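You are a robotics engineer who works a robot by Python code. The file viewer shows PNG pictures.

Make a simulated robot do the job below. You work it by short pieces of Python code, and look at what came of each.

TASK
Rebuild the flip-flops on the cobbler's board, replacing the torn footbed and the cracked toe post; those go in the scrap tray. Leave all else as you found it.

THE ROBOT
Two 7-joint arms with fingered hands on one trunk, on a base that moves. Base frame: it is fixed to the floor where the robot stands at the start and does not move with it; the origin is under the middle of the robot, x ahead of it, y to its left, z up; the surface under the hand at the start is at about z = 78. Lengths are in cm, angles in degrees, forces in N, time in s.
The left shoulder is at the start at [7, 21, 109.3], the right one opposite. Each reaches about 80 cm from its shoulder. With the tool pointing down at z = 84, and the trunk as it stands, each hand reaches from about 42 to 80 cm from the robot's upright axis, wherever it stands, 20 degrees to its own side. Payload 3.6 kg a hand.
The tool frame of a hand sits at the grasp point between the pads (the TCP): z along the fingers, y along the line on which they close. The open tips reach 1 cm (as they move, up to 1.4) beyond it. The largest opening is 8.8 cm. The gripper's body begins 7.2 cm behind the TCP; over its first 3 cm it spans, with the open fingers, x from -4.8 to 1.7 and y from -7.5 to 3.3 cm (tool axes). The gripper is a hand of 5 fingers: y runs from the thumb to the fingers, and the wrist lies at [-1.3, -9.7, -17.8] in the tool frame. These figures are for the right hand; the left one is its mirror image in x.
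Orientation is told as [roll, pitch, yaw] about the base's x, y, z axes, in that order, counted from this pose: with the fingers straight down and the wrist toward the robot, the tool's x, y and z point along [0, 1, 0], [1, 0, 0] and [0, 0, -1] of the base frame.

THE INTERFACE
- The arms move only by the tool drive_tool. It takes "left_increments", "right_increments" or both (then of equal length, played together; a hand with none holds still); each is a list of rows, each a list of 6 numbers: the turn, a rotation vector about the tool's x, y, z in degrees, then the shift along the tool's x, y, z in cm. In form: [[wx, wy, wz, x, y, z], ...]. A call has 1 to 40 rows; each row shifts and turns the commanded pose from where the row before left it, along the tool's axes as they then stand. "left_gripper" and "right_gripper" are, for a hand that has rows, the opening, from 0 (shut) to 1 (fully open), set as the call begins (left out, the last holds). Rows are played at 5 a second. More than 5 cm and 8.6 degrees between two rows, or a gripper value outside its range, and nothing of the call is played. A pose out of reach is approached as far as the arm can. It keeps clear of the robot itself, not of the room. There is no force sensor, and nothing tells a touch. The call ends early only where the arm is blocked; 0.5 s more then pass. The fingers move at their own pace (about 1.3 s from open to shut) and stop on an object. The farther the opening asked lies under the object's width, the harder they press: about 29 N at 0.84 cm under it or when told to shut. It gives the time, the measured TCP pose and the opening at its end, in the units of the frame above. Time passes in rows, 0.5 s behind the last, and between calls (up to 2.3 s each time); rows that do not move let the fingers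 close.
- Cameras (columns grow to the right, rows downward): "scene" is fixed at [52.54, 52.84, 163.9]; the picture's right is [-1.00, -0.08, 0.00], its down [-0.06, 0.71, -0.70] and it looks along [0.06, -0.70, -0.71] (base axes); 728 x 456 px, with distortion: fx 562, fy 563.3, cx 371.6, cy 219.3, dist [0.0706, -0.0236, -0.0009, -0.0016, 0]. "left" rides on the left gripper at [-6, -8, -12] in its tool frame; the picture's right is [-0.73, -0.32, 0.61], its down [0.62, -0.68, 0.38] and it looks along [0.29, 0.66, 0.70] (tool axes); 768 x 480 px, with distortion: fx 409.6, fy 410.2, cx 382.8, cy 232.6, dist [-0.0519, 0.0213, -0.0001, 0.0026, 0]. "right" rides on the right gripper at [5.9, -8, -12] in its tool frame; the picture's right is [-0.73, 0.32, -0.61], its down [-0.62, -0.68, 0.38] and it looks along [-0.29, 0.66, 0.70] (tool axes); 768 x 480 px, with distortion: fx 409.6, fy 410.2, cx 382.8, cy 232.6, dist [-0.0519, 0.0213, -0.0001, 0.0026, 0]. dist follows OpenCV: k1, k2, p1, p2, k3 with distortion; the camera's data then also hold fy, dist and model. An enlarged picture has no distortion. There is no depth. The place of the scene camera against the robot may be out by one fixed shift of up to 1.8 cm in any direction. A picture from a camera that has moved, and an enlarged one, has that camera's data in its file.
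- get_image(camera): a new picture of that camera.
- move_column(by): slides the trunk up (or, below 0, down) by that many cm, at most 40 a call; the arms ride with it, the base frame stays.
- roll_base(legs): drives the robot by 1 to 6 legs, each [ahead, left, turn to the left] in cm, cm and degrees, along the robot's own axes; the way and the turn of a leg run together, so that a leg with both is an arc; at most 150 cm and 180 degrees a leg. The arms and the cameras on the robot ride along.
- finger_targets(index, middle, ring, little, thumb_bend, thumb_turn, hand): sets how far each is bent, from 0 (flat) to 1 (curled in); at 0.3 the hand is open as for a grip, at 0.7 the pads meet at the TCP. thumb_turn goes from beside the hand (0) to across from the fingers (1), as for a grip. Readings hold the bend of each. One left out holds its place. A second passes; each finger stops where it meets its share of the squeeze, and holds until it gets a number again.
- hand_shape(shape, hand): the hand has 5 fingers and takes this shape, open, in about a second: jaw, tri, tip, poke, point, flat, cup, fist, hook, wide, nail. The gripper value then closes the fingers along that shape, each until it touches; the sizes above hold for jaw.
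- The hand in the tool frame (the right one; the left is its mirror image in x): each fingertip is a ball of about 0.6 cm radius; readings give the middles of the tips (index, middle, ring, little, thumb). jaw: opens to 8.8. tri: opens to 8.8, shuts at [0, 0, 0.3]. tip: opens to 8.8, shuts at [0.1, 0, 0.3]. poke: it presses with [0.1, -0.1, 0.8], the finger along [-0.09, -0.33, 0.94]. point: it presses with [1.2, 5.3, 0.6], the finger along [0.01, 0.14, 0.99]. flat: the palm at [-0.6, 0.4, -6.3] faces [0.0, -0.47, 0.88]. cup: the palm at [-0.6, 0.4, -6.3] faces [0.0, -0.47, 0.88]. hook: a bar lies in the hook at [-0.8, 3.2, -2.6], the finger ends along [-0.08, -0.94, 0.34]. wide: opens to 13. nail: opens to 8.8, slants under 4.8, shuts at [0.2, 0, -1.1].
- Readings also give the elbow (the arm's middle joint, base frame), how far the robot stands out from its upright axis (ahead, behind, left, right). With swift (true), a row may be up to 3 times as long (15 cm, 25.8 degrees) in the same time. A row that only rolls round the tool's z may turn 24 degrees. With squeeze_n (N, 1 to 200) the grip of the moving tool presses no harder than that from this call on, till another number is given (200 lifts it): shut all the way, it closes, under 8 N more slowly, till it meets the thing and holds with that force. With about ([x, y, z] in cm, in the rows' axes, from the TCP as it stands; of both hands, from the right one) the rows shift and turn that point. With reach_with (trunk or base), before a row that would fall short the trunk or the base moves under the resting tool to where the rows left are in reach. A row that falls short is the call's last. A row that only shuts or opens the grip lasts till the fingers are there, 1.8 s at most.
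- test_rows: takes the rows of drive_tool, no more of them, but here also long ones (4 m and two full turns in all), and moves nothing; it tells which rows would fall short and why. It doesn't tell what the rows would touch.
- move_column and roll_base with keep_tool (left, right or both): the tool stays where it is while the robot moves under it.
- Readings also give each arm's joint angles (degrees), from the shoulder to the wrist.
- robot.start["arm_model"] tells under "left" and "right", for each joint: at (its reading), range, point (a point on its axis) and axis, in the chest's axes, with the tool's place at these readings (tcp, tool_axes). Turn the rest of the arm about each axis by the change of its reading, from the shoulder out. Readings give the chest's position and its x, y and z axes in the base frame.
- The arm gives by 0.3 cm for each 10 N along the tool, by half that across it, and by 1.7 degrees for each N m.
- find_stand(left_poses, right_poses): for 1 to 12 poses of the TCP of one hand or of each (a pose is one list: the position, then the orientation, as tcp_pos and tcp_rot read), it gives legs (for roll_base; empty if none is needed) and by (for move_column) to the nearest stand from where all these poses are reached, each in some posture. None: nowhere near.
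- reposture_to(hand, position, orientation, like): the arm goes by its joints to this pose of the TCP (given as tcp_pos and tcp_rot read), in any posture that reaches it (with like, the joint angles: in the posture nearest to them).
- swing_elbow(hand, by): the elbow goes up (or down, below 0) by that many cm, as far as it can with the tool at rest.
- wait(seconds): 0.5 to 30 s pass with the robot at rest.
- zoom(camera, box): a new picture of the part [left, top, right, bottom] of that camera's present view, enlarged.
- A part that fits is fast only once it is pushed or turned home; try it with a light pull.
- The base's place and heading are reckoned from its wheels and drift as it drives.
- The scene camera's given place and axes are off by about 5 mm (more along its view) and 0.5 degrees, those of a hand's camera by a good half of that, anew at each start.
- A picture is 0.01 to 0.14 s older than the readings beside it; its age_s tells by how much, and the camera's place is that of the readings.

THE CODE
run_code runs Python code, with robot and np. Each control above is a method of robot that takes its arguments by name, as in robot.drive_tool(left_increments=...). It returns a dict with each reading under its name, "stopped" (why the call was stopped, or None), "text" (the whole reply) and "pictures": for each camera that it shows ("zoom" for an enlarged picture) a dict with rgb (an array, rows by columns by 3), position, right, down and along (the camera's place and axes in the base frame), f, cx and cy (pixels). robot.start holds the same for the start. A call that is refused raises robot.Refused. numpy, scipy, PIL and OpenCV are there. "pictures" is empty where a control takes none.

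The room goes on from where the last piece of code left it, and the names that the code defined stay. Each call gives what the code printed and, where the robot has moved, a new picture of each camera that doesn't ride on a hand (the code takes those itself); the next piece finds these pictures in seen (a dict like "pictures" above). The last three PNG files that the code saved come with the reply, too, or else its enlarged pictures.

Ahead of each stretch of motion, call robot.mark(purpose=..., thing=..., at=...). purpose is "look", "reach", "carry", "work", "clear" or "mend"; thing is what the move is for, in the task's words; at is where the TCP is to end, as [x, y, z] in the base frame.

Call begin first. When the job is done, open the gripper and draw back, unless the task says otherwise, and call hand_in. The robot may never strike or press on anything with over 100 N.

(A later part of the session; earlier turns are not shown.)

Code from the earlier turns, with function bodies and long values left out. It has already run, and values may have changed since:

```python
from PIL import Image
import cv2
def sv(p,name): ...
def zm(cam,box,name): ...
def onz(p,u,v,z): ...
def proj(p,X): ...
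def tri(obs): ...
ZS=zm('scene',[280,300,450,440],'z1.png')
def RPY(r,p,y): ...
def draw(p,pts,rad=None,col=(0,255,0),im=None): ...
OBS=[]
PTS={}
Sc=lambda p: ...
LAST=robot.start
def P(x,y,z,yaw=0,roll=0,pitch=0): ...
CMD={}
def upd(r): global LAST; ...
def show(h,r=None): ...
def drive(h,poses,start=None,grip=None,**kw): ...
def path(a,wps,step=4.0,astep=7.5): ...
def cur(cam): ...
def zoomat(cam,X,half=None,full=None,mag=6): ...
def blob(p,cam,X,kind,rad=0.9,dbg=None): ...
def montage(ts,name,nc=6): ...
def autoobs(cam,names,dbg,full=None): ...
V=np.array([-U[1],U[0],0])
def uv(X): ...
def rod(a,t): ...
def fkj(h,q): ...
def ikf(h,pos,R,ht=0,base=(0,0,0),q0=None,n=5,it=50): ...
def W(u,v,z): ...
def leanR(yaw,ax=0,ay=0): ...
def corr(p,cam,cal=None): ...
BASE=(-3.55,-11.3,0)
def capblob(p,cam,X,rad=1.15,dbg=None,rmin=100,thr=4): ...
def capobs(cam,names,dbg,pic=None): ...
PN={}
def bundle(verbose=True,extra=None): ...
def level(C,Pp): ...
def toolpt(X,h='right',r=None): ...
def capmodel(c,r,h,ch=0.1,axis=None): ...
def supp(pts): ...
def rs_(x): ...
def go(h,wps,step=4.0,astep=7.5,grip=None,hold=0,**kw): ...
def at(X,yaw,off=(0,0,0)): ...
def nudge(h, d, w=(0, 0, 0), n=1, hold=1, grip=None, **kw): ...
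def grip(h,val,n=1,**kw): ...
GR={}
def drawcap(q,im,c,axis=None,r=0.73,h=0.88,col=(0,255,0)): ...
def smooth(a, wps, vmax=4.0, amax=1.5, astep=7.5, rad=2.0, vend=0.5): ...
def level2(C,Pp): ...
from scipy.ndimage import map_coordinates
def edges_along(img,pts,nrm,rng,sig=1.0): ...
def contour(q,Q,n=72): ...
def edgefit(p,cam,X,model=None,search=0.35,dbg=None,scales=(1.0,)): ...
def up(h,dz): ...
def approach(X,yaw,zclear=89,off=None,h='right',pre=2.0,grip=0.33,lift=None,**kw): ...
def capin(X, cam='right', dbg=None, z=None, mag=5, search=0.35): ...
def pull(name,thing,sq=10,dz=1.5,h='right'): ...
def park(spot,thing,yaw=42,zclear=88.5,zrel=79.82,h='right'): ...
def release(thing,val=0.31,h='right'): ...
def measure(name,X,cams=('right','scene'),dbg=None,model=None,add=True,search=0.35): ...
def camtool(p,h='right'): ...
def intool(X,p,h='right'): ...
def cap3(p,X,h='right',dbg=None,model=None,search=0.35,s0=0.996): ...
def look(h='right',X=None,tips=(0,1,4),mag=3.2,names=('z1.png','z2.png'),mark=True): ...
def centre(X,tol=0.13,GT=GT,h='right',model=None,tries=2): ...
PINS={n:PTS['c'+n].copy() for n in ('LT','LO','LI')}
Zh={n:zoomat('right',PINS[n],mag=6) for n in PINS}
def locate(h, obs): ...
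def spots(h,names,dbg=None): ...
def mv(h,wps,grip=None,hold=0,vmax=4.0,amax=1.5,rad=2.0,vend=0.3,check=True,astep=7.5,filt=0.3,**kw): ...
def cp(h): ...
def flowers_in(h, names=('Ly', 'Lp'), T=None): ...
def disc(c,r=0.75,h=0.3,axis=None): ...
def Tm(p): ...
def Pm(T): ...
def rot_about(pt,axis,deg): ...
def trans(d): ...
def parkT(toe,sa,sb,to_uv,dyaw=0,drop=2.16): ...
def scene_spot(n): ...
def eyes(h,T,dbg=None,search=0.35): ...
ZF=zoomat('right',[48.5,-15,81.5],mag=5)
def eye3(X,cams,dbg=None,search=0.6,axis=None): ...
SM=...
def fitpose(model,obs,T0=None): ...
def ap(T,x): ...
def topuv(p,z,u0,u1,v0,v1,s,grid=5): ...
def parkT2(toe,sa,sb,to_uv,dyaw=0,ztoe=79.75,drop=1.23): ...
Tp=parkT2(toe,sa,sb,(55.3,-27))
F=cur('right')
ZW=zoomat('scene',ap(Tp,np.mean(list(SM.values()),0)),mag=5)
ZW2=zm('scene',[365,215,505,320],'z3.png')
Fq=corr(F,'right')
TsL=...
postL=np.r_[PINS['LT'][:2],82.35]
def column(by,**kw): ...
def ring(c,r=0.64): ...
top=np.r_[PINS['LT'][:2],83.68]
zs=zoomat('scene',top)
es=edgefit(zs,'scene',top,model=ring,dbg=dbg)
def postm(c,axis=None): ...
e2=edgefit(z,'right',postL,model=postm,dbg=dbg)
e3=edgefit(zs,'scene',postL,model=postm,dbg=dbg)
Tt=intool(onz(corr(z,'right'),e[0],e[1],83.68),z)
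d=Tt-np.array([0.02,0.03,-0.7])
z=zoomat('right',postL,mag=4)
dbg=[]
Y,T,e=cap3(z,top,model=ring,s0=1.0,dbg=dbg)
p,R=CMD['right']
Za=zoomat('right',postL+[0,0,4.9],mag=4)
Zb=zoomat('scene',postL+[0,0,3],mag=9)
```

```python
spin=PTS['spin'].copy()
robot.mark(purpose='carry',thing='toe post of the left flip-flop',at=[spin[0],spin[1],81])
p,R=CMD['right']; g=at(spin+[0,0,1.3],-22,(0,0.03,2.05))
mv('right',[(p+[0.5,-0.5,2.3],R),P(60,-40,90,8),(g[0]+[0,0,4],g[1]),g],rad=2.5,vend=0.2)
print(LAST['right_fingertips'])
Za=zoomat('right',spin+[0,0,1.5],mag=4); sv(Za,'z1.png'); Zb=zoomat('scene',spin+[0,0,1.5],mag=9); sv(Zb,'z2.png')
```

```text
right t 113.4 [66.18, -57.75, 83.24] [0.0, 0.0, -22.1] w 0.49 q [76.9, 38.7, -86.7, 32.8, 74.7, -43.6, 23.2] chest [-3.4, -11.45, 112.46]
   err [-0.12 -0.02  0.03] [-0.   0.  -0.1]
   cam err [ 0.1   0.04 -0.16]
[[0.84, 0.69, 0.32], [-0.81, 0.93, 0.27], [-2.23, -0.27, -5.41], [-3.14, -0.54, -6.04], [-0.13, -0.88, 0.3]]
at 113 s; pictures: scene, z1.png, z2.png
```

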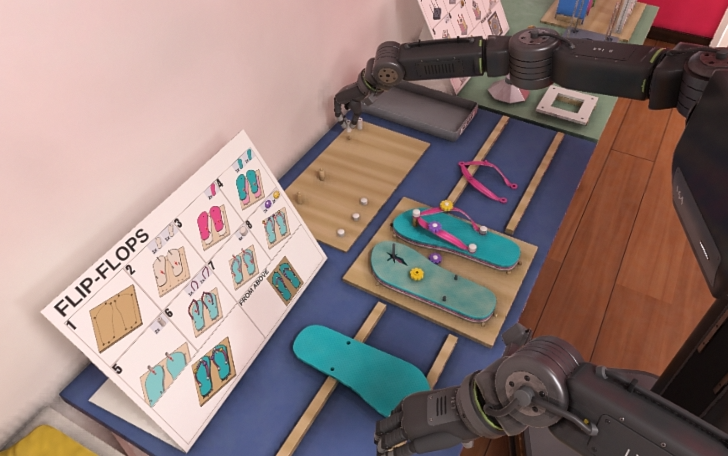

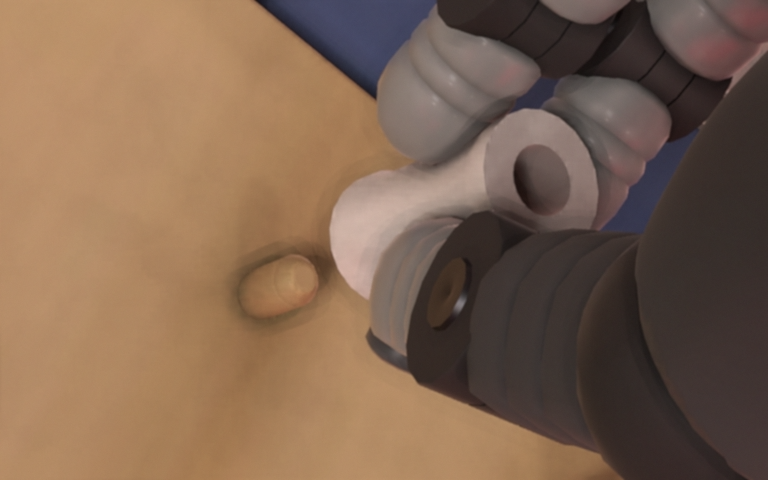

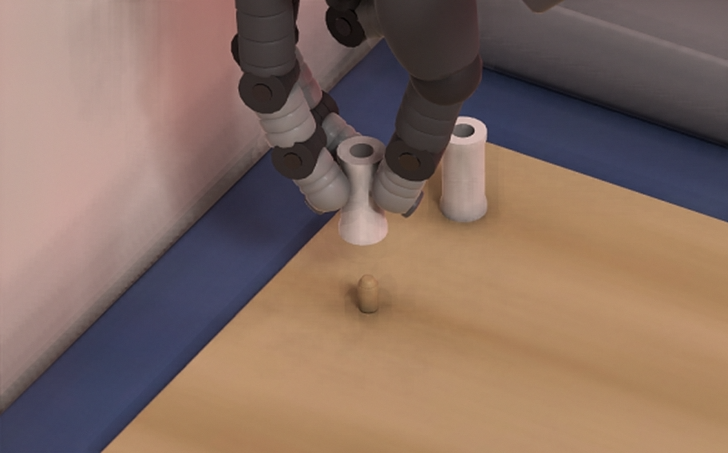

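```python
from scipy.optimize import minimize
def gradmaps(p,sig):
    im=cv2.GaussianBlur(cv2.cvtColor(p['rgb'],cv2.COLOR_RGB2LAB).astype(np.float32),(0,0),sig); im[...,1:]*=2
    return cv2.Sobel(im,cv2.CV_32F,1,0)/8,cv2.Sobel(im,cv2.CV_32F,0,1)/8
def fit3(views,X0,model,dbg=None,sigs=(0.06,0.025,0.012),step=0.12,keep=None):
    # 3D place of a convex model from its outline in several corrected views
    X=np.array(X0,float)
    for sg in sigs:
        pre=[]
        for q in views:
            k=q['f']/((X-q['position'])@q['along']); s=max(1,sg*k); gx,gy=gradmaps(q,s); pts,nr=contour(q,model(X),60)
            if keep is not None:
                m=keep(q,X,nr); pts,nr=pts[m],nr[m]
            pre.append((q,gx,gy,pts-proj(q,X)[0],nr,8/s,(X-q['position'])@q['along']))
        def sc(Y):
            t=0
            for q,gx,gy,rel,nr,sat,d0 in pre:
                Pn=proj(q,Y)[0]+rel*d0/((Y-q['position'])@q['along']); g=0
                for c in range(3): g=g+(map_coordinates(gx[...,c],[Pn[:,1],Pn[:,0]],order=1)*nr[:,0]+map_coordinates(gy[...,c],[Pn[:,1],Pn[:,0]],order=1)*nr[:,1])**2
                g=np.sqrt(g); t+=(g/(g+sat)).mean()
            return -t
        r=minimize(sc,X,method='Nelder-Mead',options=dict(initial_simplex=np.vstack([X,X+np.eye(3)*max(sg,0.02)*1.5]),xatol=1e-3,fatol=1e-5)); X=r.x
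    if dbg is not None:
        for q in views:
            pts,nr=contour(q,model(X),60); c=proj(q,X)[0]; sz=int(np.abs(pts-c).max()*1.5)
            if keep is not None: pts=pts[keep(q,X,nr)]
            t=cv2.resize(cv2.getRectSubPix(np.ascontiguousarray(q['rgb']),(2*sz,2*sz),tuple(c)),(240,240),interpolation=cv2.INTER_CUBIC)
            for a in (pts-c)*120/sz+119.5: cv2.circle(t,(int(a[0]*16),int(a[1]*16)),14,(0,255,0),-1,cv2.LINE_AA,4)
            dbg.append(t)
    return X
def side(sign,th=0.0):
    def f(q,X,nr):
        d=proj(q,X+[0,0,sign])[0]-proj(q,X)[0]; d/=np.linalg.norm(d); return nr@d>th
    return f
def pinm(c,r=0.24):
    t=np.linspace(0,2*np.pi,32,endpoint=False); rg=np.c_[np.cos(t),np.sin(t),0*t]
    return np.vstack([rg*r*0.45,rg*r*0.8+[0,0,-0.12],rg*r+[0,0,-0.33],rg*r+[0,0,-0.65]])+c
qa,qb=corr(Za,'right'),Sc(Zb); dbg=[]
top=fit3([qa,qb],tri([(qa,542,178),(qb,361,151)])[0],lambda c:ring(c,0.66),dbg)
bot=fit3([qa,qb],tri([(qa,383,236),(qb,363,230.5)])[0],lambda c:ring(c,0.66),dbg,keep=side(-1,-0.2))
pin=fit3([qa,qb],tri([(qa,305,278),(qb,367,277)])[0],pinm,dbg,keep=side(1,-0.3))
montage(dbg,'z1.png',4); print(top,bot,pin,top-bot,pin-bot)
```

```text
[ 66.41 -57.52  84.16] [ 66.31 -57.66  81.48] [ 66.37 -57.8   79.66] [0.11 0.14 2.69] [ 0.07 -0.15 -1.81]
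at 113 s; pictures: z1.png
```

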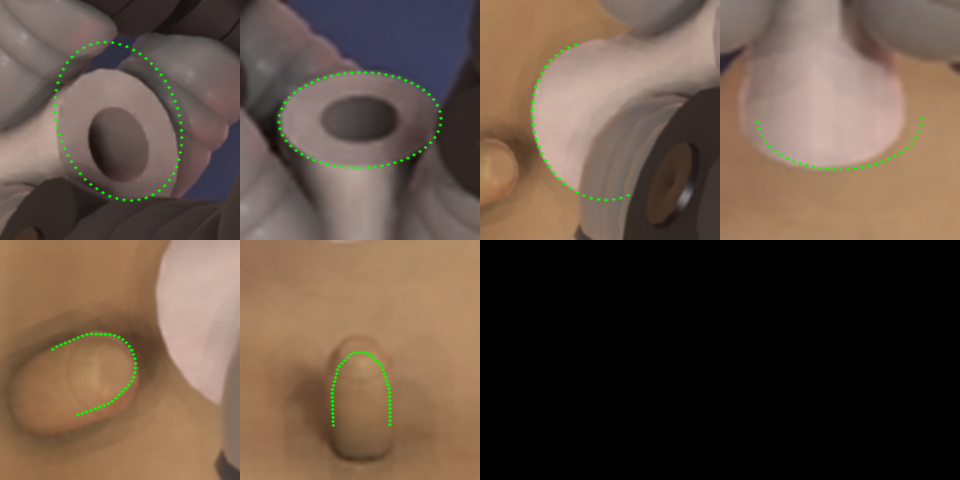

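```python
def fit2(q,uv0,X0,model,dbg=None,sigs=(0.04,0.02,0.01),keep=None):
    X=np.array(X0,float); k=q['f']/((X-q['position'])@q['along']); pts,nr=contour(q,model(X),72)
    if keep is not None: m=keep(q,X,nr); pts,nr=pts[m],nr[m]
    rel=pts-proj(q,X)[0]; c=np.array(uv0,float)
    for sg in sigs:
        s=max(1,sg*k); gx,gy=gradmaps(q,s); sat=8/s
        def sc(c):
            Pn=c+rel; g=0
            for ch in range(3): g=g+(map_coordinates(gx[...,ch],[Pn[:,1],Pn[:,0]],order=1)*nr[:,0]+map_coordinates(gy[...,ch],[Pn[:,1],Pn[:,0]],order=1)*nr[:,1])**2
            g=np.sqrt(g); return -(g/(g+sat)).mean()
        c=minimize(sc,c,method='Nelder-Mead',options=dict(initial_simplex=np.vstack([c,c+np.eye(2)*s]),xatol=.02,fatol=1e-5)).x
    if dbg is not None:
        sz=int(np.abs(rel).max()*1.5); t=cv2.resize(cv2.getRectSubPix(np.ascontiguousarray(q['rgb']),(2*sz,2*sz),tuple(c)),(200,200),interpolation=cv2.INTER_CUBIC)
        for a in rel*100/sz+99.5: cv2.circle(t,(int(a[0]*16),int(a[1]*16)),13,(0,255,0),-1,cv2.LINE_AA,4)
        dbg.append(t)
    return c
def both(obs,model,dbg=None,keep=None):
    X0=tri(obs)[0]; o=[(q,*fit2(q,(u,v),X0,model,dbg,keep=keep)) for q,u,v in obs]; X,e=tri(o); print('   ',X,e,[np.round(a[1:],1) for a in o]); return X
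dbg=[]
top=both([(qa,542,178),(qb,361,151)],lambda c:ring(c,0.31),dbg)
bot=both([(qa,383,236),(qb,363,230.5)],lambda c:ring(c,0.66),dbg,side(-1,-0.2))
pin=both([(qa,306,278),(qb,367,277)],pinm,dbg,side(1,-0.3))
montage(dbg,'z1.png',6); print(top-bot,pin-bot,intool(bot,Za),intool(top,Za))
```

```text
[ 66.38 -57.74  83.95] [0.08, 0.08] [array([541.6, 179.1]), array([361.1, 150.2])]
    [ 66.4  -57.75  81.38] [0.07, 0.07] [array([386.7, 238.9]), array([362.7, 229.8])]
    [ 66.34 -57.67  79.94] [0.05, 0.05] [array([307. , 271.5]), array([366.3, 275.4])]
[-0.02  0.01  2.57] [-0.06  0.08 -1.44] [-0.05  0.02  1.67] [-0.05 -0.   -0.9 ]
at 113 s; pictures: z1.png
```

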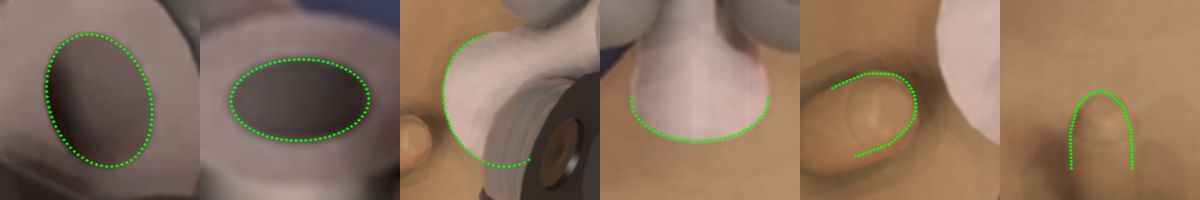

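```python
p,R=CMD['right']; d=np.array([-0.04,0.04,0])
mv('right',[(p+d+[0,0,-0.8],R),(p+d+[0,0,-2.45],R)],vmax=0.6,rad=0.3,vend=0.15,filt=0); print(LAST['right_fingertips'])
Za=zoomat('right',spin+[0,0,0.5],mag=4); sv(Za,'z1.png'); Zb=zoomat('scene',spin+[0,0,0.5],mag=9); sv(Zb,'z2.png')
```

```text
right t 114.9 [66.24, -57.81, 81.0] [0.1, 0.0, -22.1] w 0.49 q [74.3, 35.6, -84.9, 26.4, 76.5, -40.9, 18.9] chest [-3.41, -11.43, 112.46]
   err [-0.02 -0.12  0.26] [ 0.08 -0.04 -0.07]
[[0.84, 0.69, 0.32], [-0.81, 0.93, 0.27], [-2.23, -0.27, -5.41], [-3.14, -0.54, -6.04], [-0.13, -0.88, 0.3]]
at 115 s; pictures: scene, z1.png, z2.png
```

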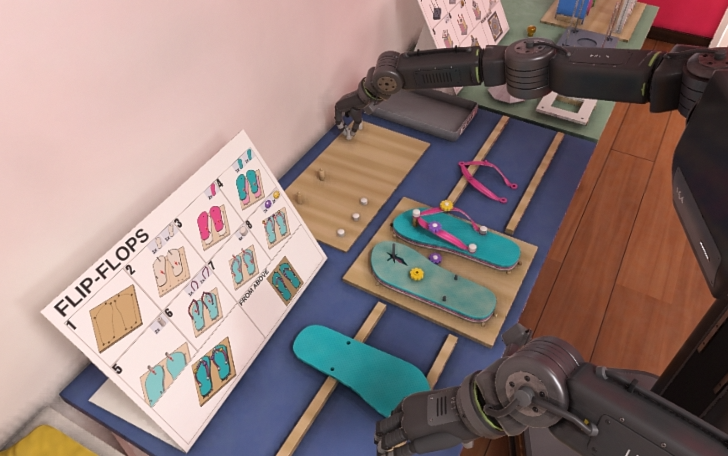

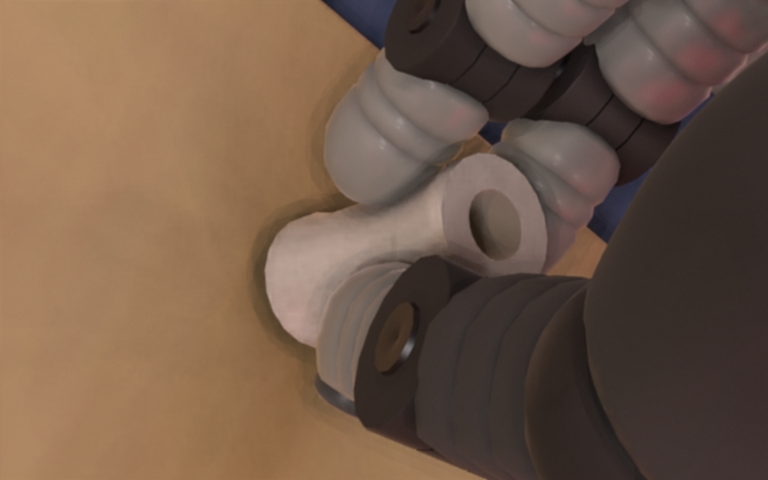

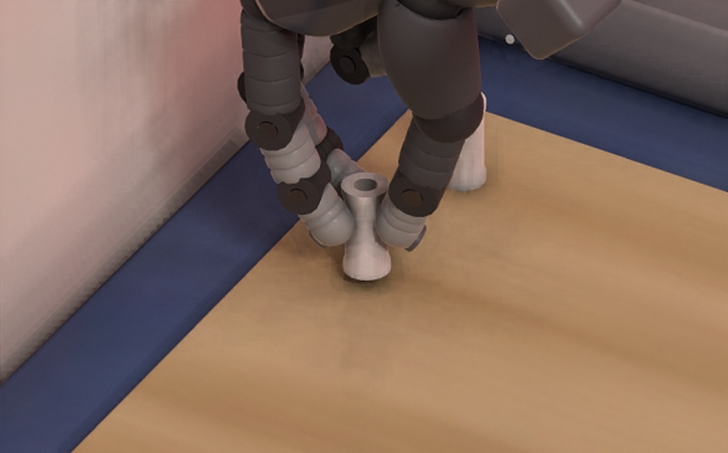

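```python
release('toe post of the left flip-flop',0.33)
GR['spin']=dict(cmd=CMD['right'])
hub,e=tri([(corr(ZF,'right'),452,186),(Sc(ZW2),286,247)]); print('hub',hub,e)
robot.mark(purpose='mend',thing='yellow flower (lying on the torn footbed)',at=[hub[0],hub[1],81.9])
p,R=CMD['right']; g=at([hub[0],hub[1],84.3],45,(0.03,0.05,0))
mv('right',[(p+[0,0,5],R),P(58,-38,90,10),(g[0]+[0,0,4.5],g[1]),g],rad=2.0,vend=0.2,grip=0.5)
Za=zoomat('right',hub,mag=3.5); sv(Za,'z1.png'); Zb=zoomat('scene',spin+[0,0,0.5],mag=9); sv(Zb,'z2.png')
dbg=[]; e=edgefit(Za,'right',hub,model=lambda c:ring(c,0.62),dbg=dbg); Tt=intool(onz(corr(Za,'right'),e[0],e[1],hub[2]),Za); print(e,Tt); montage(dbg,'z3.png',1)
```

```text
right t 116.4 [66.23, -57.81, 80.97] [0.0, 0.0, -22.1] w 3.11 q [74.3, 35.7, -85.0, 26.7, 76.3, -40.9, 19.2] chest [-3.4, -11.45, 112.46]
   err [-0.03 -0.12  0.23] [-0.01 -0.   -0.07]
   tips [[0.7, 1.97, 0.29], [-0.68, 2.0, 0.26], [-2.1, -0.55, -4.67], [-3.1, -0.58, -5.23], [-0.1, -2.15, 0.2]]
hub [ 48.77 -14.6   82.17] [0.0, 0.0]
right t 121.1 [48.86, -14.72, 84.53] [0.2, 0.0, 45.0] w 4.36 q [79.6, 36.2, -95.0, 103.2, 60.3, -47.9, 31.9] chest [-3.42, -11.36, 112.49]
   err [ 0.1  -0.06  0.23] [0.14 0.14 0.  ]
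   cam err [0.15 0.03 0.27]
(np.float64(403.11414005272286), np.float64(227.82183628768286), np.float64(0.9944358406357512), np.float64(0.5652997510197636)) [0.01 0.12 2.4 ]
at 121 s; pictures: scene, z1.png, z2.png, z3.png
```

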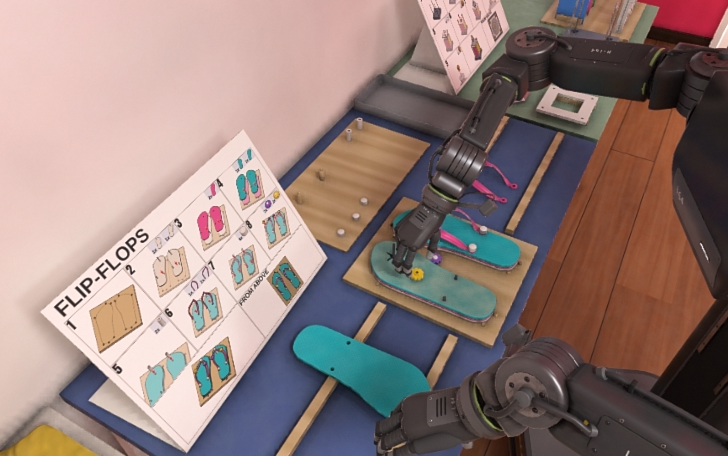

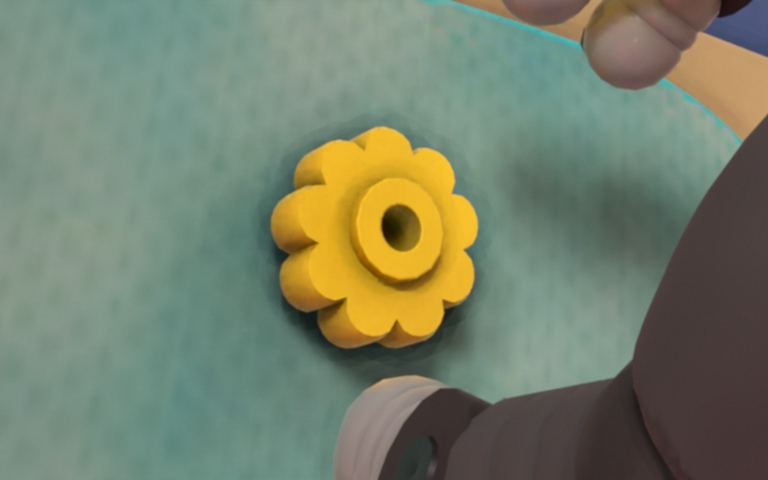

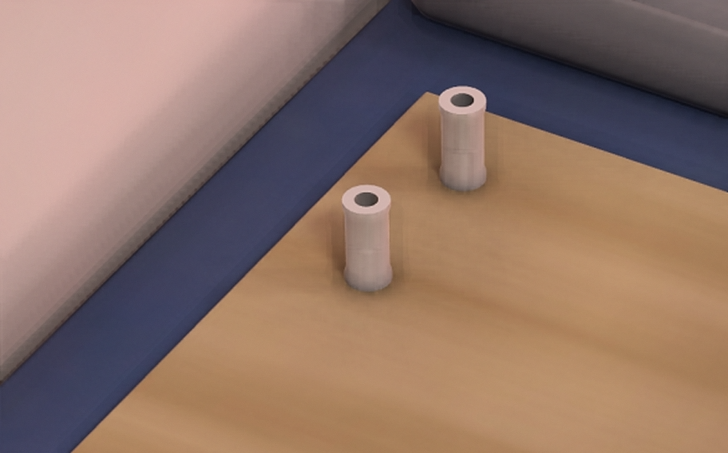

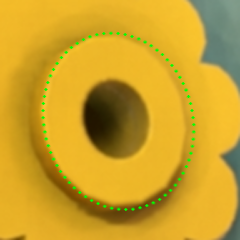

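```python
p,R=CMD['right']; d=np.array([0.03,0.06,2.63])
mv('right',[(p+R@d,R)],vmax=1.0,vend=0.15,filt=0,check=False)
Za=zoomat('right',hub,mag=3.5); e=edgefit(Za,'right',hub,model=lambda c:ring(c,0.59)); print(e,intool(onz(corr(Za,'right'),e[0],e[1],hub[2]),Za))
grip('right',0,squeeze_n=6)
Za=zoomat('right',hub,mag=3.5); sv(Za,'z3.png')
p,R=CMD['right']; mv('right',[(p+[0,0,3],R)],vmax=1.2,filt=0,check=False); print(LAST['right_fingertips'])
Za=zoomat('right',hub+[0,0,3],mag=3.5); sv(Za,'z1.png'); Zb=zoomat('scene',hub+[0,0,2],mag=9); sv(Zb,'z2.png')
```

```text
right t 122.4 [49.07, -14.68, 81.97] [0.1, -0.2, 45.0] w 4.36 q [76.4, 35.2, -95.7, 100.8, 57.3, -45.5, 32.0] chest [-3.47, -11.37, 112.5]
   err [ 0.25 -0.08  0.22] [ 0.19 -0.12  0.02]
(np.float64(388.92261459162194), np.float64(236.25705958850372), np.float64(0.9997696337818825), np.float64(0.690402621090164)) [ 0.11 -0.11 -0.29]
right t 123.3 [49.08, -14.65, 82.01] [0.1, -0.1, 45.0] w 2.9 q [76.5, 35.2, -95.6, 100.8, 57.5, -45.6, 31.9] chest [-3.47, -11.35, 112.5]
   err [ 0.26 -0.05  0.26] [ 0.12 -0.05  0.02]
   tips [[0.66, 1.93, 0.37], [-0.71, 2.03, 0.26], [-2.07, -0.66, -4.65], [-3.18, -0.71, -5.15], [-0.06, -2.21, 0.27]]
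right t 125.4 [48.97, -14.72, 84.68] [0.2, 0.0, 44.9] w 1.5 q [80.6, 36.0, -95.5, 103.1, 61.1, -47.9, 32.0] chest [-3.39, -11.43, 112.23]
   err [ 0.15 -0.12 -0.07] [ 0.12  0.09 -0.08]
[[0.72, 1.31, 0.43], [-0.81, 1.13, 0.31], [-2.12, -0.39, -5.44], [-3.14, -0.54, -5.74], [-0.01, -1.7, 0.36]]
at 125 s; pictures: scene, z3.png, z1.png, z2.png
```

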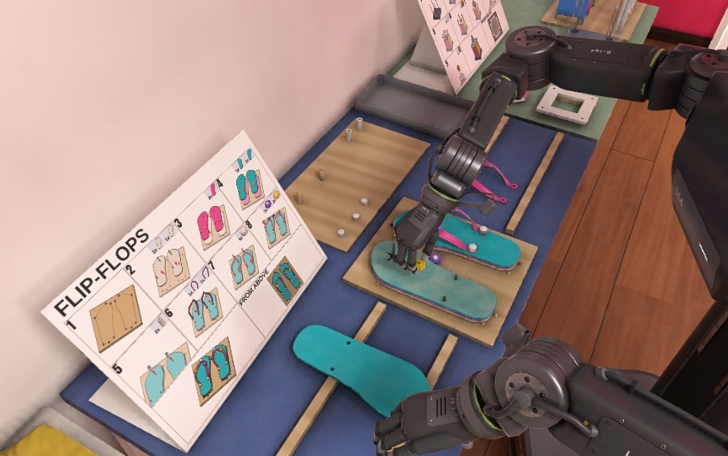

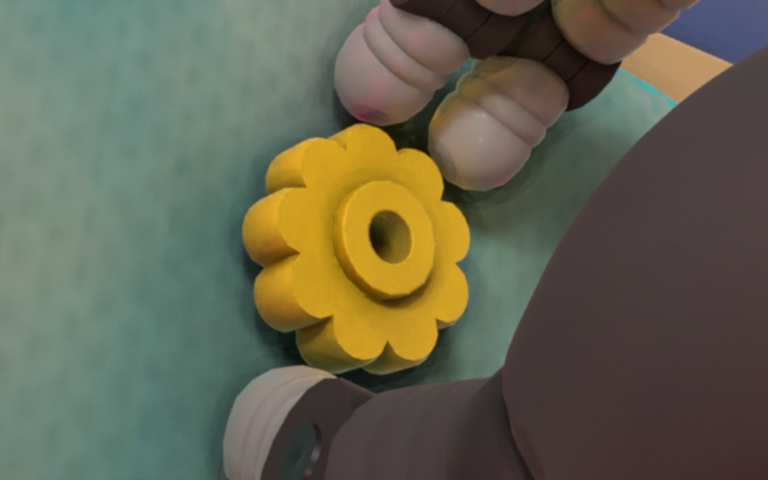

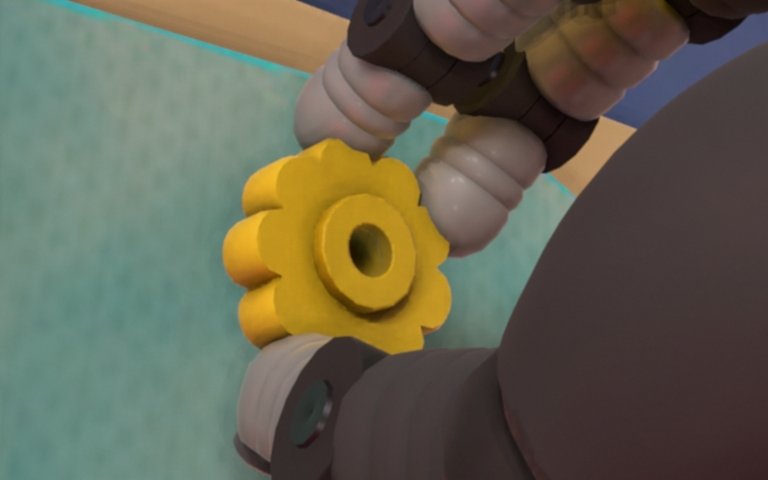

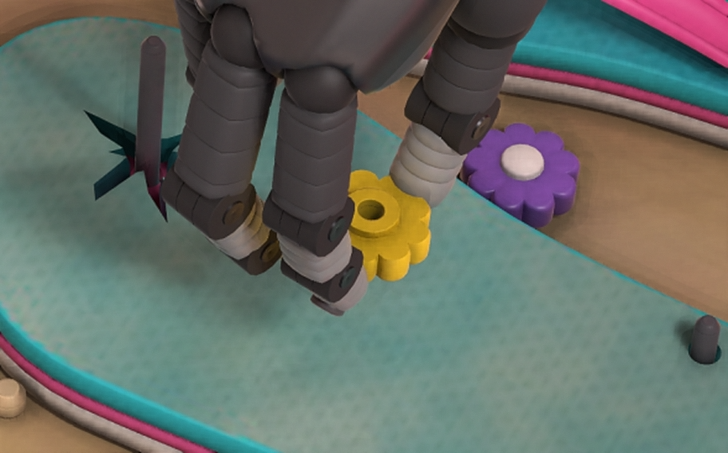

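```python
spotD=W(70,-14,79.3)
p,R=CMD['right']; g=at(spotD,42,(0.1,-0.2,0.45)); g=(np.r_[g[0][:2],79.75],g[1])
robot.mark(purpose='mend',thing='yellow flower (to the spares board)',at=list(g[0]))
mv('right',[(p+[0.3,-0.5,4],R),(np.r_[p[:2]*.4+g[0][:2]*.6,88.8],g[1]),(g[0]+[0,0,5.5],g[1]),g],rad=2,vend=0.12,amax=1.3,filt=0); print(LAST['right_fingertips'])
Za=zoomat('right',spotD,mag=3.5); sv(Za,'z3.png')
release('yellow flower',0.5)
Za=zoomat('right',spotD,mag=3.5); sv(Za,'z1.png')
Zo=zm('scene',[365,235,505,330],'z2.png')
```

```text
right t 129.2 [58.02, -42.12, 79.74] [0.1, 0.3, 41.8] w 1.4 q [71.5, 51.3, -87.3, 67.2, 105.8, -42.8, -37.4] chest [-3.45, -11.38, 112.17]
   err [-0.09 -0.41 -0.01] [-0.13  0.29 -0.2 ]
[[0.66, 1.39, 0.39], [-0.73, 1.22, 0.27], [-2.11, -0.26, -5.49], [-3.12, -0.51, -5.84], [0.03, -1.8, 0.3]]
right t 131.1 [58.02, -42.11, 79.74] [0.1, 0.3, 41.8] w 4.42 q [71.5, 51.3, -87.2, 67.2, 105.8, -42.8, -37.4] chest [-3.45, -11.38, 112.17]
   err [-0.09 -0.4  -0.01] [-0.13  0.29 -0.2 ]
   tips [[0.65, 2.74, 0.26], [-0.84, 2.77, 0.36], [-2.16, -0.71, -4.72], [-3.03, -0.68, -5.22], [0.04, -2.97, 0.35]]
at 131 s; pictures: scene, z3.png, z1.png, z2.png
```

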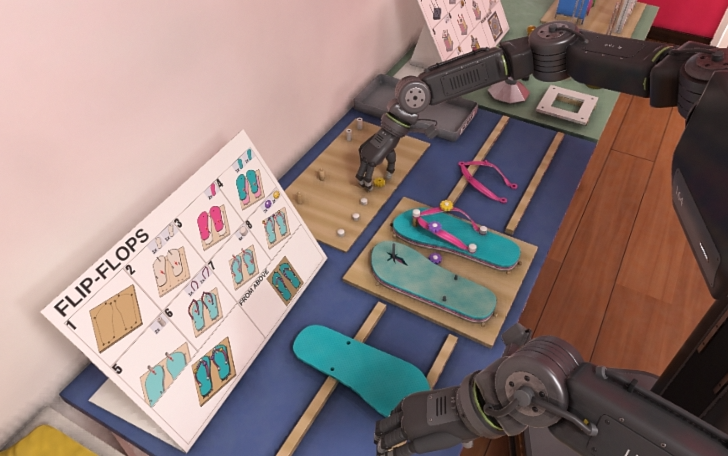

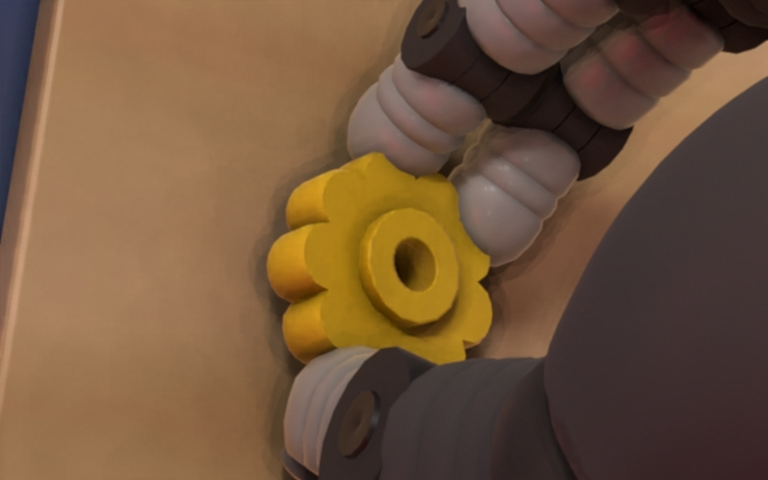

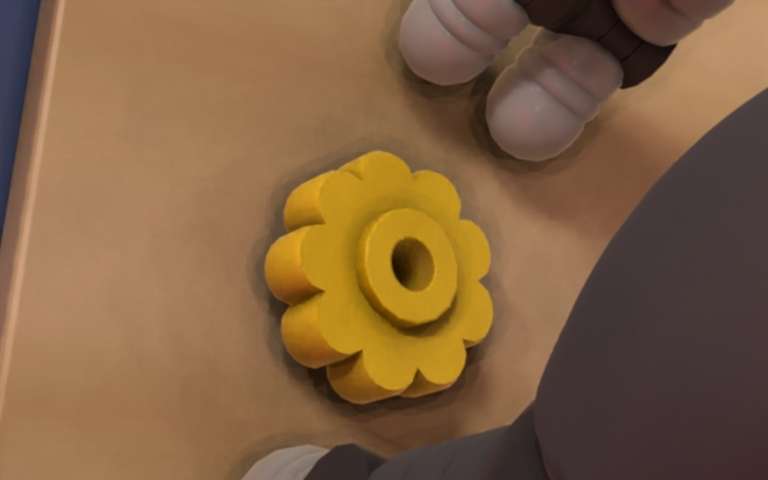

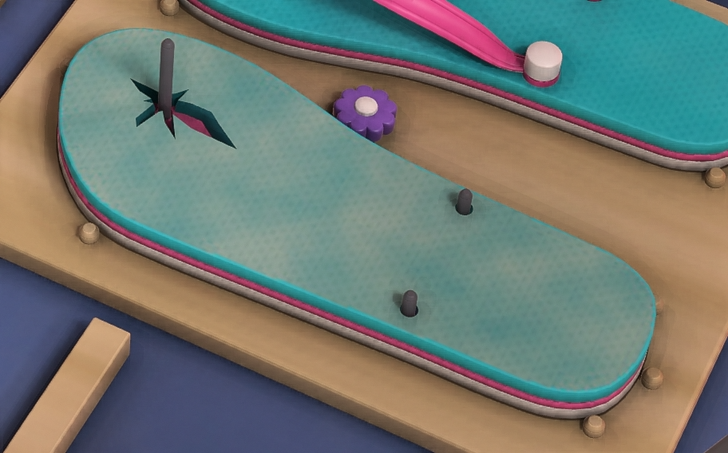

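```python
hubD=onz(corr(Za,'right'),413,265,78.78+1.18); print(hubD)
Image.fromarray(topuv(Sc(Zo),81.0,33,63,-6,14,28,2)).save('z1.png')
Ze=zoomat('scene',[45,-9.3,80.5],mag=20); sv(Ze,'z2.png')
q=Sc(Ze); print([uv(PINS[n]) for n in PINS])
im=Ze['rgb'].copy()
for zz,col in [(81,(255,255,0)),(80.5,(0,255,0)),(80.2,(255,255,255)),(79.3,(0,0,255))]:
    im=draw(q,np.array([W(uu,10.25,zz) for uu in (42,44,46)]),col=col,im=im)
Image.fromarray(im).save('z2.png')
Zn=zm('scene',[285,315,440,430],'z4.png'); Image.fromarray(topuv(Sc(ZS),80.23,36,66,20,38,28,2)).save('z3.png')
```

```text
[ 57.59 -42.14  79.96]
[array([56.49,  4.78, 84.4 ]), array([43.72,  9.38, 81.74]), array([43.86,  3.85, 81.75])]
at 131 s; pictures: z2.png, z4.png, z3.png
```

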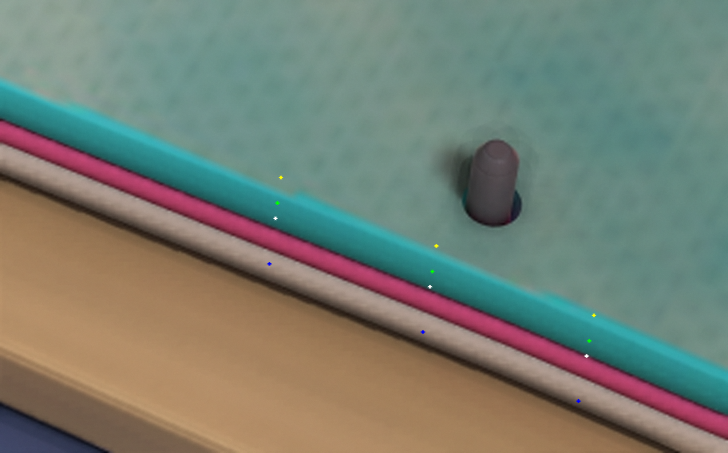

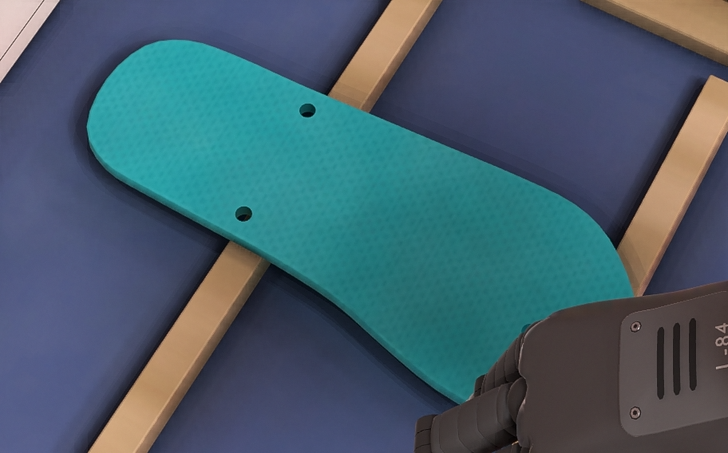

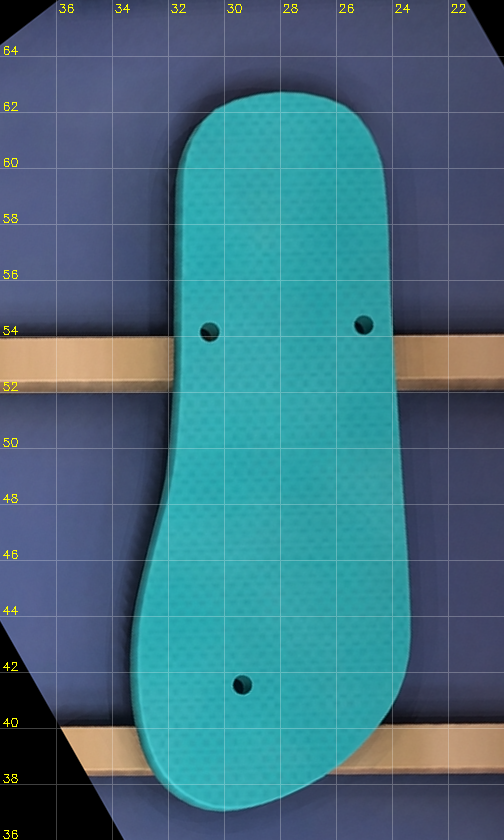

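View /workdir/runs/start0/z1.png

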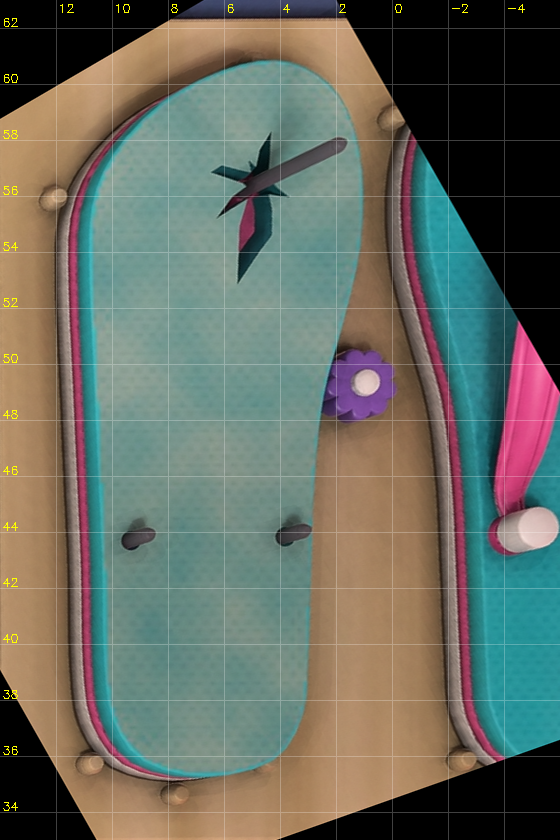

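```python
HT=3
qs=[75,60,-95,30,120,-70,-100]
for yaw in (63,55):
  for ax in (0,8,16):
    row=[]
    for ay in (0,-8,-16):
        R=leanR(yaw,ax,ay); z_=79.6+11.7*np.sin(np.radians(-ay))+3.8*np.sin(np.radians(ax))
        row.append([int(round(ikf('right',W(74,-44,z_),R,ht,BASE,q0=qs,n=6,it=30)[0])) for ht in (-3,3,9)])
    print(yaw,ax,row)
for yaw in (-114.5,-106):
  for ax in (0,8,-8):
    print(yaw,ax,[[int(round(ikf('right',W(76,-44,79.6+13*np.sin(np.radians(abs(ay)))),leanR(yaw,ax,ay),ht,BASE,it=30)[0])) for ht in (-3,3,9)] for ay in (0,8)])
```

```text
63 0 [[-4, -4, -5], [-1, -2, -4], [4, 0, -2]]
63 8 [[-3, -3, -5], [-1, -1, -3], [10, 14, 0]]
63 16 [[-2, -2, -4], [2, 0, -2], [13, 19, 23]]
55 0 [[-2, -3, -5], [0, -1, -3], [14, 17, 0]]
55 8 [[-2, -3, -4], [5, 0, -2], [17, 22, 24]]
55 16 [[-1, -2, -4], [7, 11, -1], [17, 24, 28]]
-114.5 0 [[3, 0, -2], [6, 11, 16]]
-114.5 8 [[5, 0, -2], [9, 14, 19]]
-114.5 -8 [[1, -1, -2], [3, 8, 13]]
-106 0 [[7, 12, -1], [9, 14, 20]]
-106 8 [[9, 13, -1], [12, 17, 23]]
-106 -8 [[5, 10, -1], [6, 11, 16]]
at 131 s; pictures: none, as the robot has not moved
```

```python
gF=at(W(46.8,6.6,83.2),63.5)
robot.mark(purpose='reach',thing='torn footbed',at=list(W(46.8,6.6,81.05)))
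p,R=CMD['right']
mv('right',[(p+[0,0,8],R),P(51,-26,90,54),(gF[0]+[0,0,5],gF[1]),gF],rad=2.2,vend=0.2,grip=0.62)
F=cur('right'); sv(F,'z1.png')
Zq=zoomat('right',W(45,6.6,81),mag=1.8); Image.fromarray(topuv(corr(Zq,'right'),81.0,39,53,0,13,45,1)).save('z2.png')
```

```text
right t 134.9 [45.3, -13.43, 83.2] [0.2, -0.1, 63.2] w 5.51 q [79.3, 36.8, -96.8, 104.6, 72.7, -42.7, 9.1] chest [-3.45, -11.33, 112.22]
   err [-0.02 -0.03  0.  ] [ 0.18  0.13 -0.3 ]
   cam err [ 0.18 -0.01 -0.02]
at 135 s; pictures: scene, z1.png, z2.png
```

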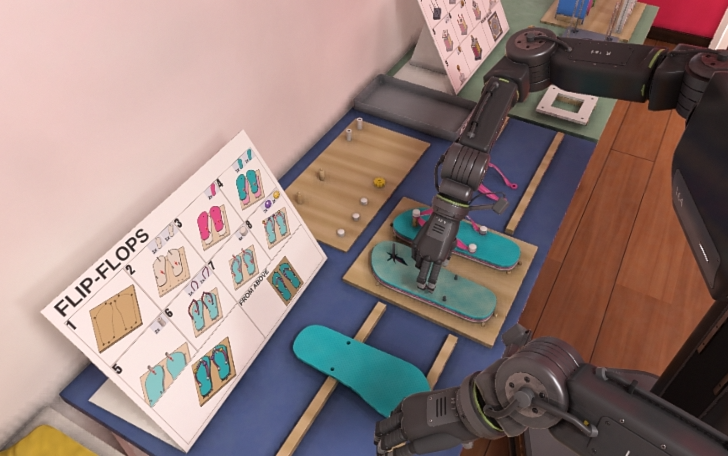

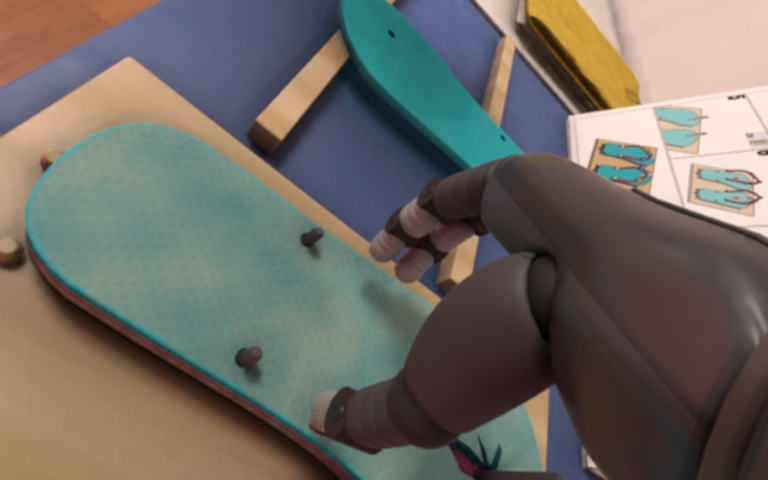

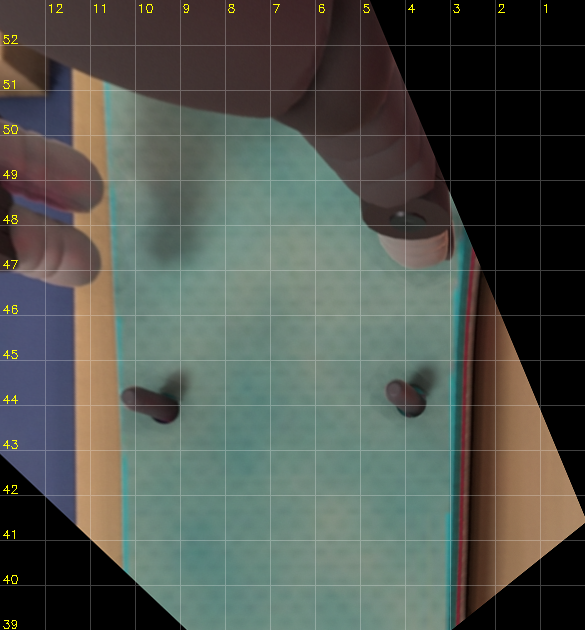

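```python
dbg=[]
def pintip(cam,X,z=None,dbg=None):
    z=z or zoomat(cam,X); q=corr(z,cam); e=edgefit(z,cam,X,model=pinm,search=0.3); c=fit2(q,e[:2],X,pinm,dbg,sigs=(0.02,0.01),keep=side(1,-0.3)); return z,c[0],c[1]
for n,zt in (('LO',82.0),('LI',82.0),('LT',84.65)):
    X=np.r_[PINS[n][:2],zt]
    zs=Zo; a=pintip('scene',X,zs,dbg); OBS.append(('p'+n,'scene',*a))
    for zz in [Zh[n]]+([None] if n!='LT' else []):
        b=pintip('right',X,zz,dbg); OBS.append(('p'+n,'right',*b))
montage(dbg,'z1.png',4)
bundle(False,level2)
for n in ('pLO','pLI','pLT','cLO','cLI','cLT'): print(n,PTS[n])
print(PN[('right',tuple(F['position']))])
ob=[(o[2],o[3],o[4],PTS[o[0]]) for o in OBS if o[0] in('pLO','pLI') and o[1]=='right' and tuple(o[2]['position'])==tuple(F['position'])]
pt,Rt,s,res=locate('right',ob); print(pt,uv(pt),s,res,CMD['right'][0])
```

```text
{'scene': array([ 0.41,  0.26,  1.32,  0.09, -0.09,  0.54]), 'left': array([ 0.04, -0.3 , -0.07, -0.12,  0.02,  0.12]), 'right': array([ 0.05, -0.32,  0.46, -0.11,  0.09,  0.15]), 'odo': array([ 0.06, -0.13, -0.  ,  0.  ,  0.  ,  0.02])}
rms 0.029 pose noise [0.03 0.02 0.03 0.02 0.03 0.03] sd cal [0.27 0.25 0.21 0.12 0.13 0.09 0.13 0.11 0.11 0.13 0.16 0.13 0.06 0.06 0.08 0.12 0.1  0.09]
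pLO [43.73 -9.74 82.05]
pLI [ 41.56 -14.69  82.09]
pLT [ 53.4  -19.22  84.54]
cLO [43.71 -9.62 81.75]
cLI [ 41.54 -14.71  81.75]
cLT [ 53.4  -19.07  84.4 ]
[-0.05  0.01  0.08  0.    0.06  0.04]
[ 45.71 -13.21  82.63] [47.07  6.93 82.63] [ 0.21  0.2  -0.55] [0.109, 0.078] [ 45.35 -13.41  83.2 ]
at 135 s; pictures: z1.png
```

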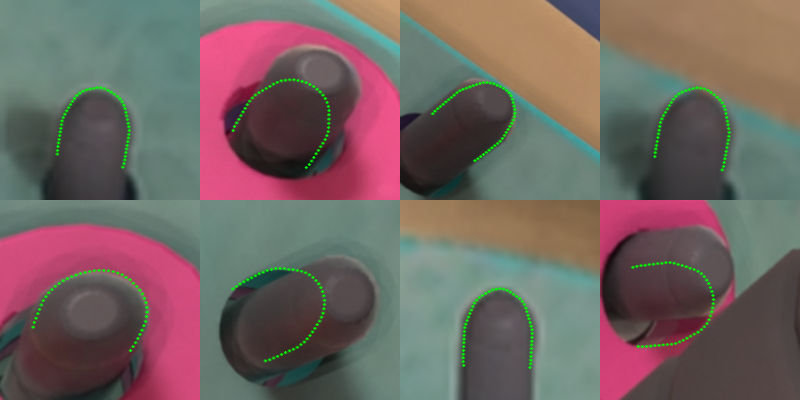

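```python
OBS[:]=[o for o in OBS if o[0] not in('pLO','pLI','pLT')]
def pinness(rgb):
    f=rgb.astype(np.float32); R_,G_,B_=f[...,0],f[...,1],f[...,2]; s=f.sum(2)+30
    return np.exp(-(((R_-G_)/s-0.035)/0.045)**2-(((B_-G_)/s-0.005)/0.035)**2)/(1+np.exp((f.mean(2)-135)/10))
def maskfit(z,cam,X,model,prob,keep=None,search=0.5,dbg=None,w=0.035):
    q=corr(z,cam); X=np.array(X,float); k=q['f']/((X-q['position'])@q['along']); pts,nr=contour(q,model(X),72)
    if keep is not None: m=keep(q,X,nr); pts,nr=pts[m],nr[m]
    c0=proj(q,X)[0]; rel=pts-c0; Pm_=cv2.GaussianBlur(prob(cv2.GaussianBlur(z['rgb'],(0,0),1.0)).astype(np.float32),(0,0),max(1,0.015*k)); d=max(1.5,w*k)
    def sc(c):
        a=c+rel-nr*d; b=c+rel+nr*d
        return -(map_coordinates(Pm_,[a[:,1],a[:,0]],order=1,mode='nearest')-map_coordinates(Pm_,[b[:,1],b[:,0]],order=1,mode='nearest')).mean()
    stp=max(1,0.025*k); gr=np.arange(-search*k,search*k+.1,stp); c=min((c0+[a,b] for a in gr for b in gr),key=sc)
    r=minimize(sc,c,method='Nelder-Mead',options=dict(initial_simplex=np.vstack([c,c+np.eye(2)*stp]),xatol=.02,fatol=1e-5)); c=r.x
    if dbg is not None:
        sz=int(np.abs(rel).max()*1.5); t=cv2.resize(cv2.getRectSubPix(np.ascontiguousarray(z['rgb']),(2*sz,2*sz),tuple(c)),(200,200),interpolation=cv2.INTER_CUBIC)
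        for a in rel*100/sz+99.5: cv2.circle(t,(int(a[0]*16),int(a[1]*16)),13,(0,255,0),-1,cv2.LINE_AA,4)
        dbg.append(t)
    return c[0],c[1],-r.fun
def pinm(c,r=0.245):
    t=np.linspace(0,2*np.pi,32,endpoint=False); rg=np.c_[np.cos(t),np.sin(t),0*t]
    return np.vstack([rg*r*0.4,rg*r*0.8+[0,0,-0.15],rg*r+[0,0,-0.4],rg*r+[0,0,-0.6]])+c
def pintip(cam,X,z=None,dbg=None,search=0.5):
    z=z or zoomat(cam,X); u,v,s=maskfit(z,cam,X,pinm,pinness,side(1,-0.15),search,dbg); return z,u,v
dbg=[]
for n,zt in (('LO',82.05),('LI',82.05),('LT',84.7)):
    X=np.r_[PINS[n][:2],zt]
    OBS.append(('p'+n,'scene',*pintip('scene',X,Zo,dbg)))
    for zz in [Zh[n]]+([None] if n!='LT' else [GR['post']['pic']]):
        OBS.append(('p'+n,'right',*pintip('right',X,zz,dbg)))
montage(dbg,'z1.png',5)
```

```text
at 135 s; pictures: z1.png
```

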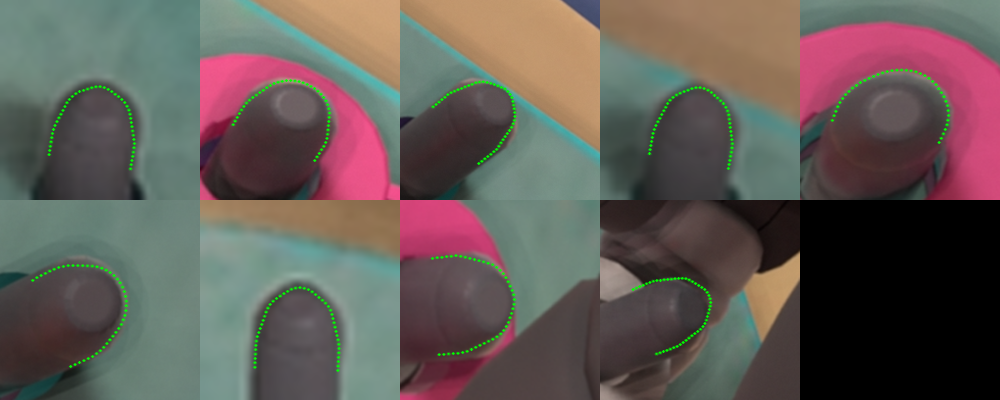

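```python
import inspect
OBS.pop()  # last one was partly hidden by a finger
bundle(False,level2)
for n in ('pLO','pLI','pLT','cLO','cLI','cLT'): print(n,PTS[n])
print(PN[('right',tuple(F['position']))])
ob=[(o[2],o[3],o[4],PTS[o[0]]) for o in OBS if o[0] in('pLO','pLI') and o[1]=='right' and tuple(o[2]['position'])==tuple(F['position'])]
pt,Rt,s,res=locate('right',ob); print(pt,uv(pt),s,res,CMD['right'][0])
```

```text
{'scene': array([ 0.36,  0.35,  1.34,  0.05, -0.1 ,  0.52]), 'left': array([ 0.02, -0.31, -0.04, -0.14,  0.02,  0.1 ]), 'right': array([ 0.03, -0.35,  0.46, -0.08,  0.04,  0.16]), 'odo': array([ 0.06, -0.13, -0.  ,  0.  ,  0.  ,  0.02])}
rms 0.013 pose noise [0.04 0.03 0.01 0.02 0.03 0.03] sd cal [0.27 0.24 0.21 0.12 0.13 0.09 0.13 0.11 0.11 0.13 0.16 0.13 0.06 0.06 0.07 0.12 0.1  0.09]
pLO [43.76 -9.59 82.07]
pLI [ 41.62 -14.62  82.13]
pLT [ 53.41 -19.01  84.7 ]
cLO [43.74 -9.6  81.74]
cLI [ 41.56 -14.69  81.74]
cLT [ 53.43 -19.05  84.39]
[-0.1  -0.05 -0.01 -0.03  0.05 -0.02]
[ 45.39 -13.34  83.11] [46.84  6.68 83.11] [-0.11  0.06 -0.07] [0.006, 0.004] [ 45.35 -13.41  83.2 ]
at 135 s; pictures: none, as the robot has not moved
```

```python
CMD['right']=(pt,CMD['right'][1]); p,R=CMD['right']
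ps=[(p,R)]+smooth((p,R),[(p+[0,0,-2.08]-0.03*V,R)],0.8,0.6,7.5,0,0.12)
drive('right',ps,grip=1.0); print(LAST['right_fingertips'])
def loc_pins(h,names,dbg=None):
    ob=[pintip(h,PTS[n],dbg=dbg)+(PTS[n],) for n in names]; pt,Rt,s,res=locate(h,ob); print('   true',pt,uv(pt),'shift',s,res,'cmd',CMD[h][0]); return pt
dbg=[]; pt=loc_pins('right',['pLO','pLI'],dbg); montage(dbg,'z3.png',2)
sv(cur('right'),'z1.png'); sv(zoomat('scene',W(47,9,81),mag=10),'z2.png')
```

```text
right t 141.2 [45.38, -13.57, 81.14] [0.3, -0.1, 63.2] w 8.1 q [77.0, 36.3, -97.4, 102.7, 71.2, -40.9, 8.2] chest [-3.45, -11.33, 112.22]
   err [ 0.   -0.2   0.11] [ 0.19  0.2  -0.21]
[[0.7, 4.81, 0.21], [-0.83, 4.99, 0.39], [-2.07, -0.58, -4.6], [-3.03, -0.68, -5.22], [0.01, -4.96, 0.16]]
   true [ 45.52 -13.46  81.12] [47.    6.63 81.12] shift [ 0.   -0.03 -0.  ] [0.003, 0.002] cmd [ 45.38 -13.37  81.03]
at 142 s; pictures: scene, z3.png, z1.png, z2.png
```

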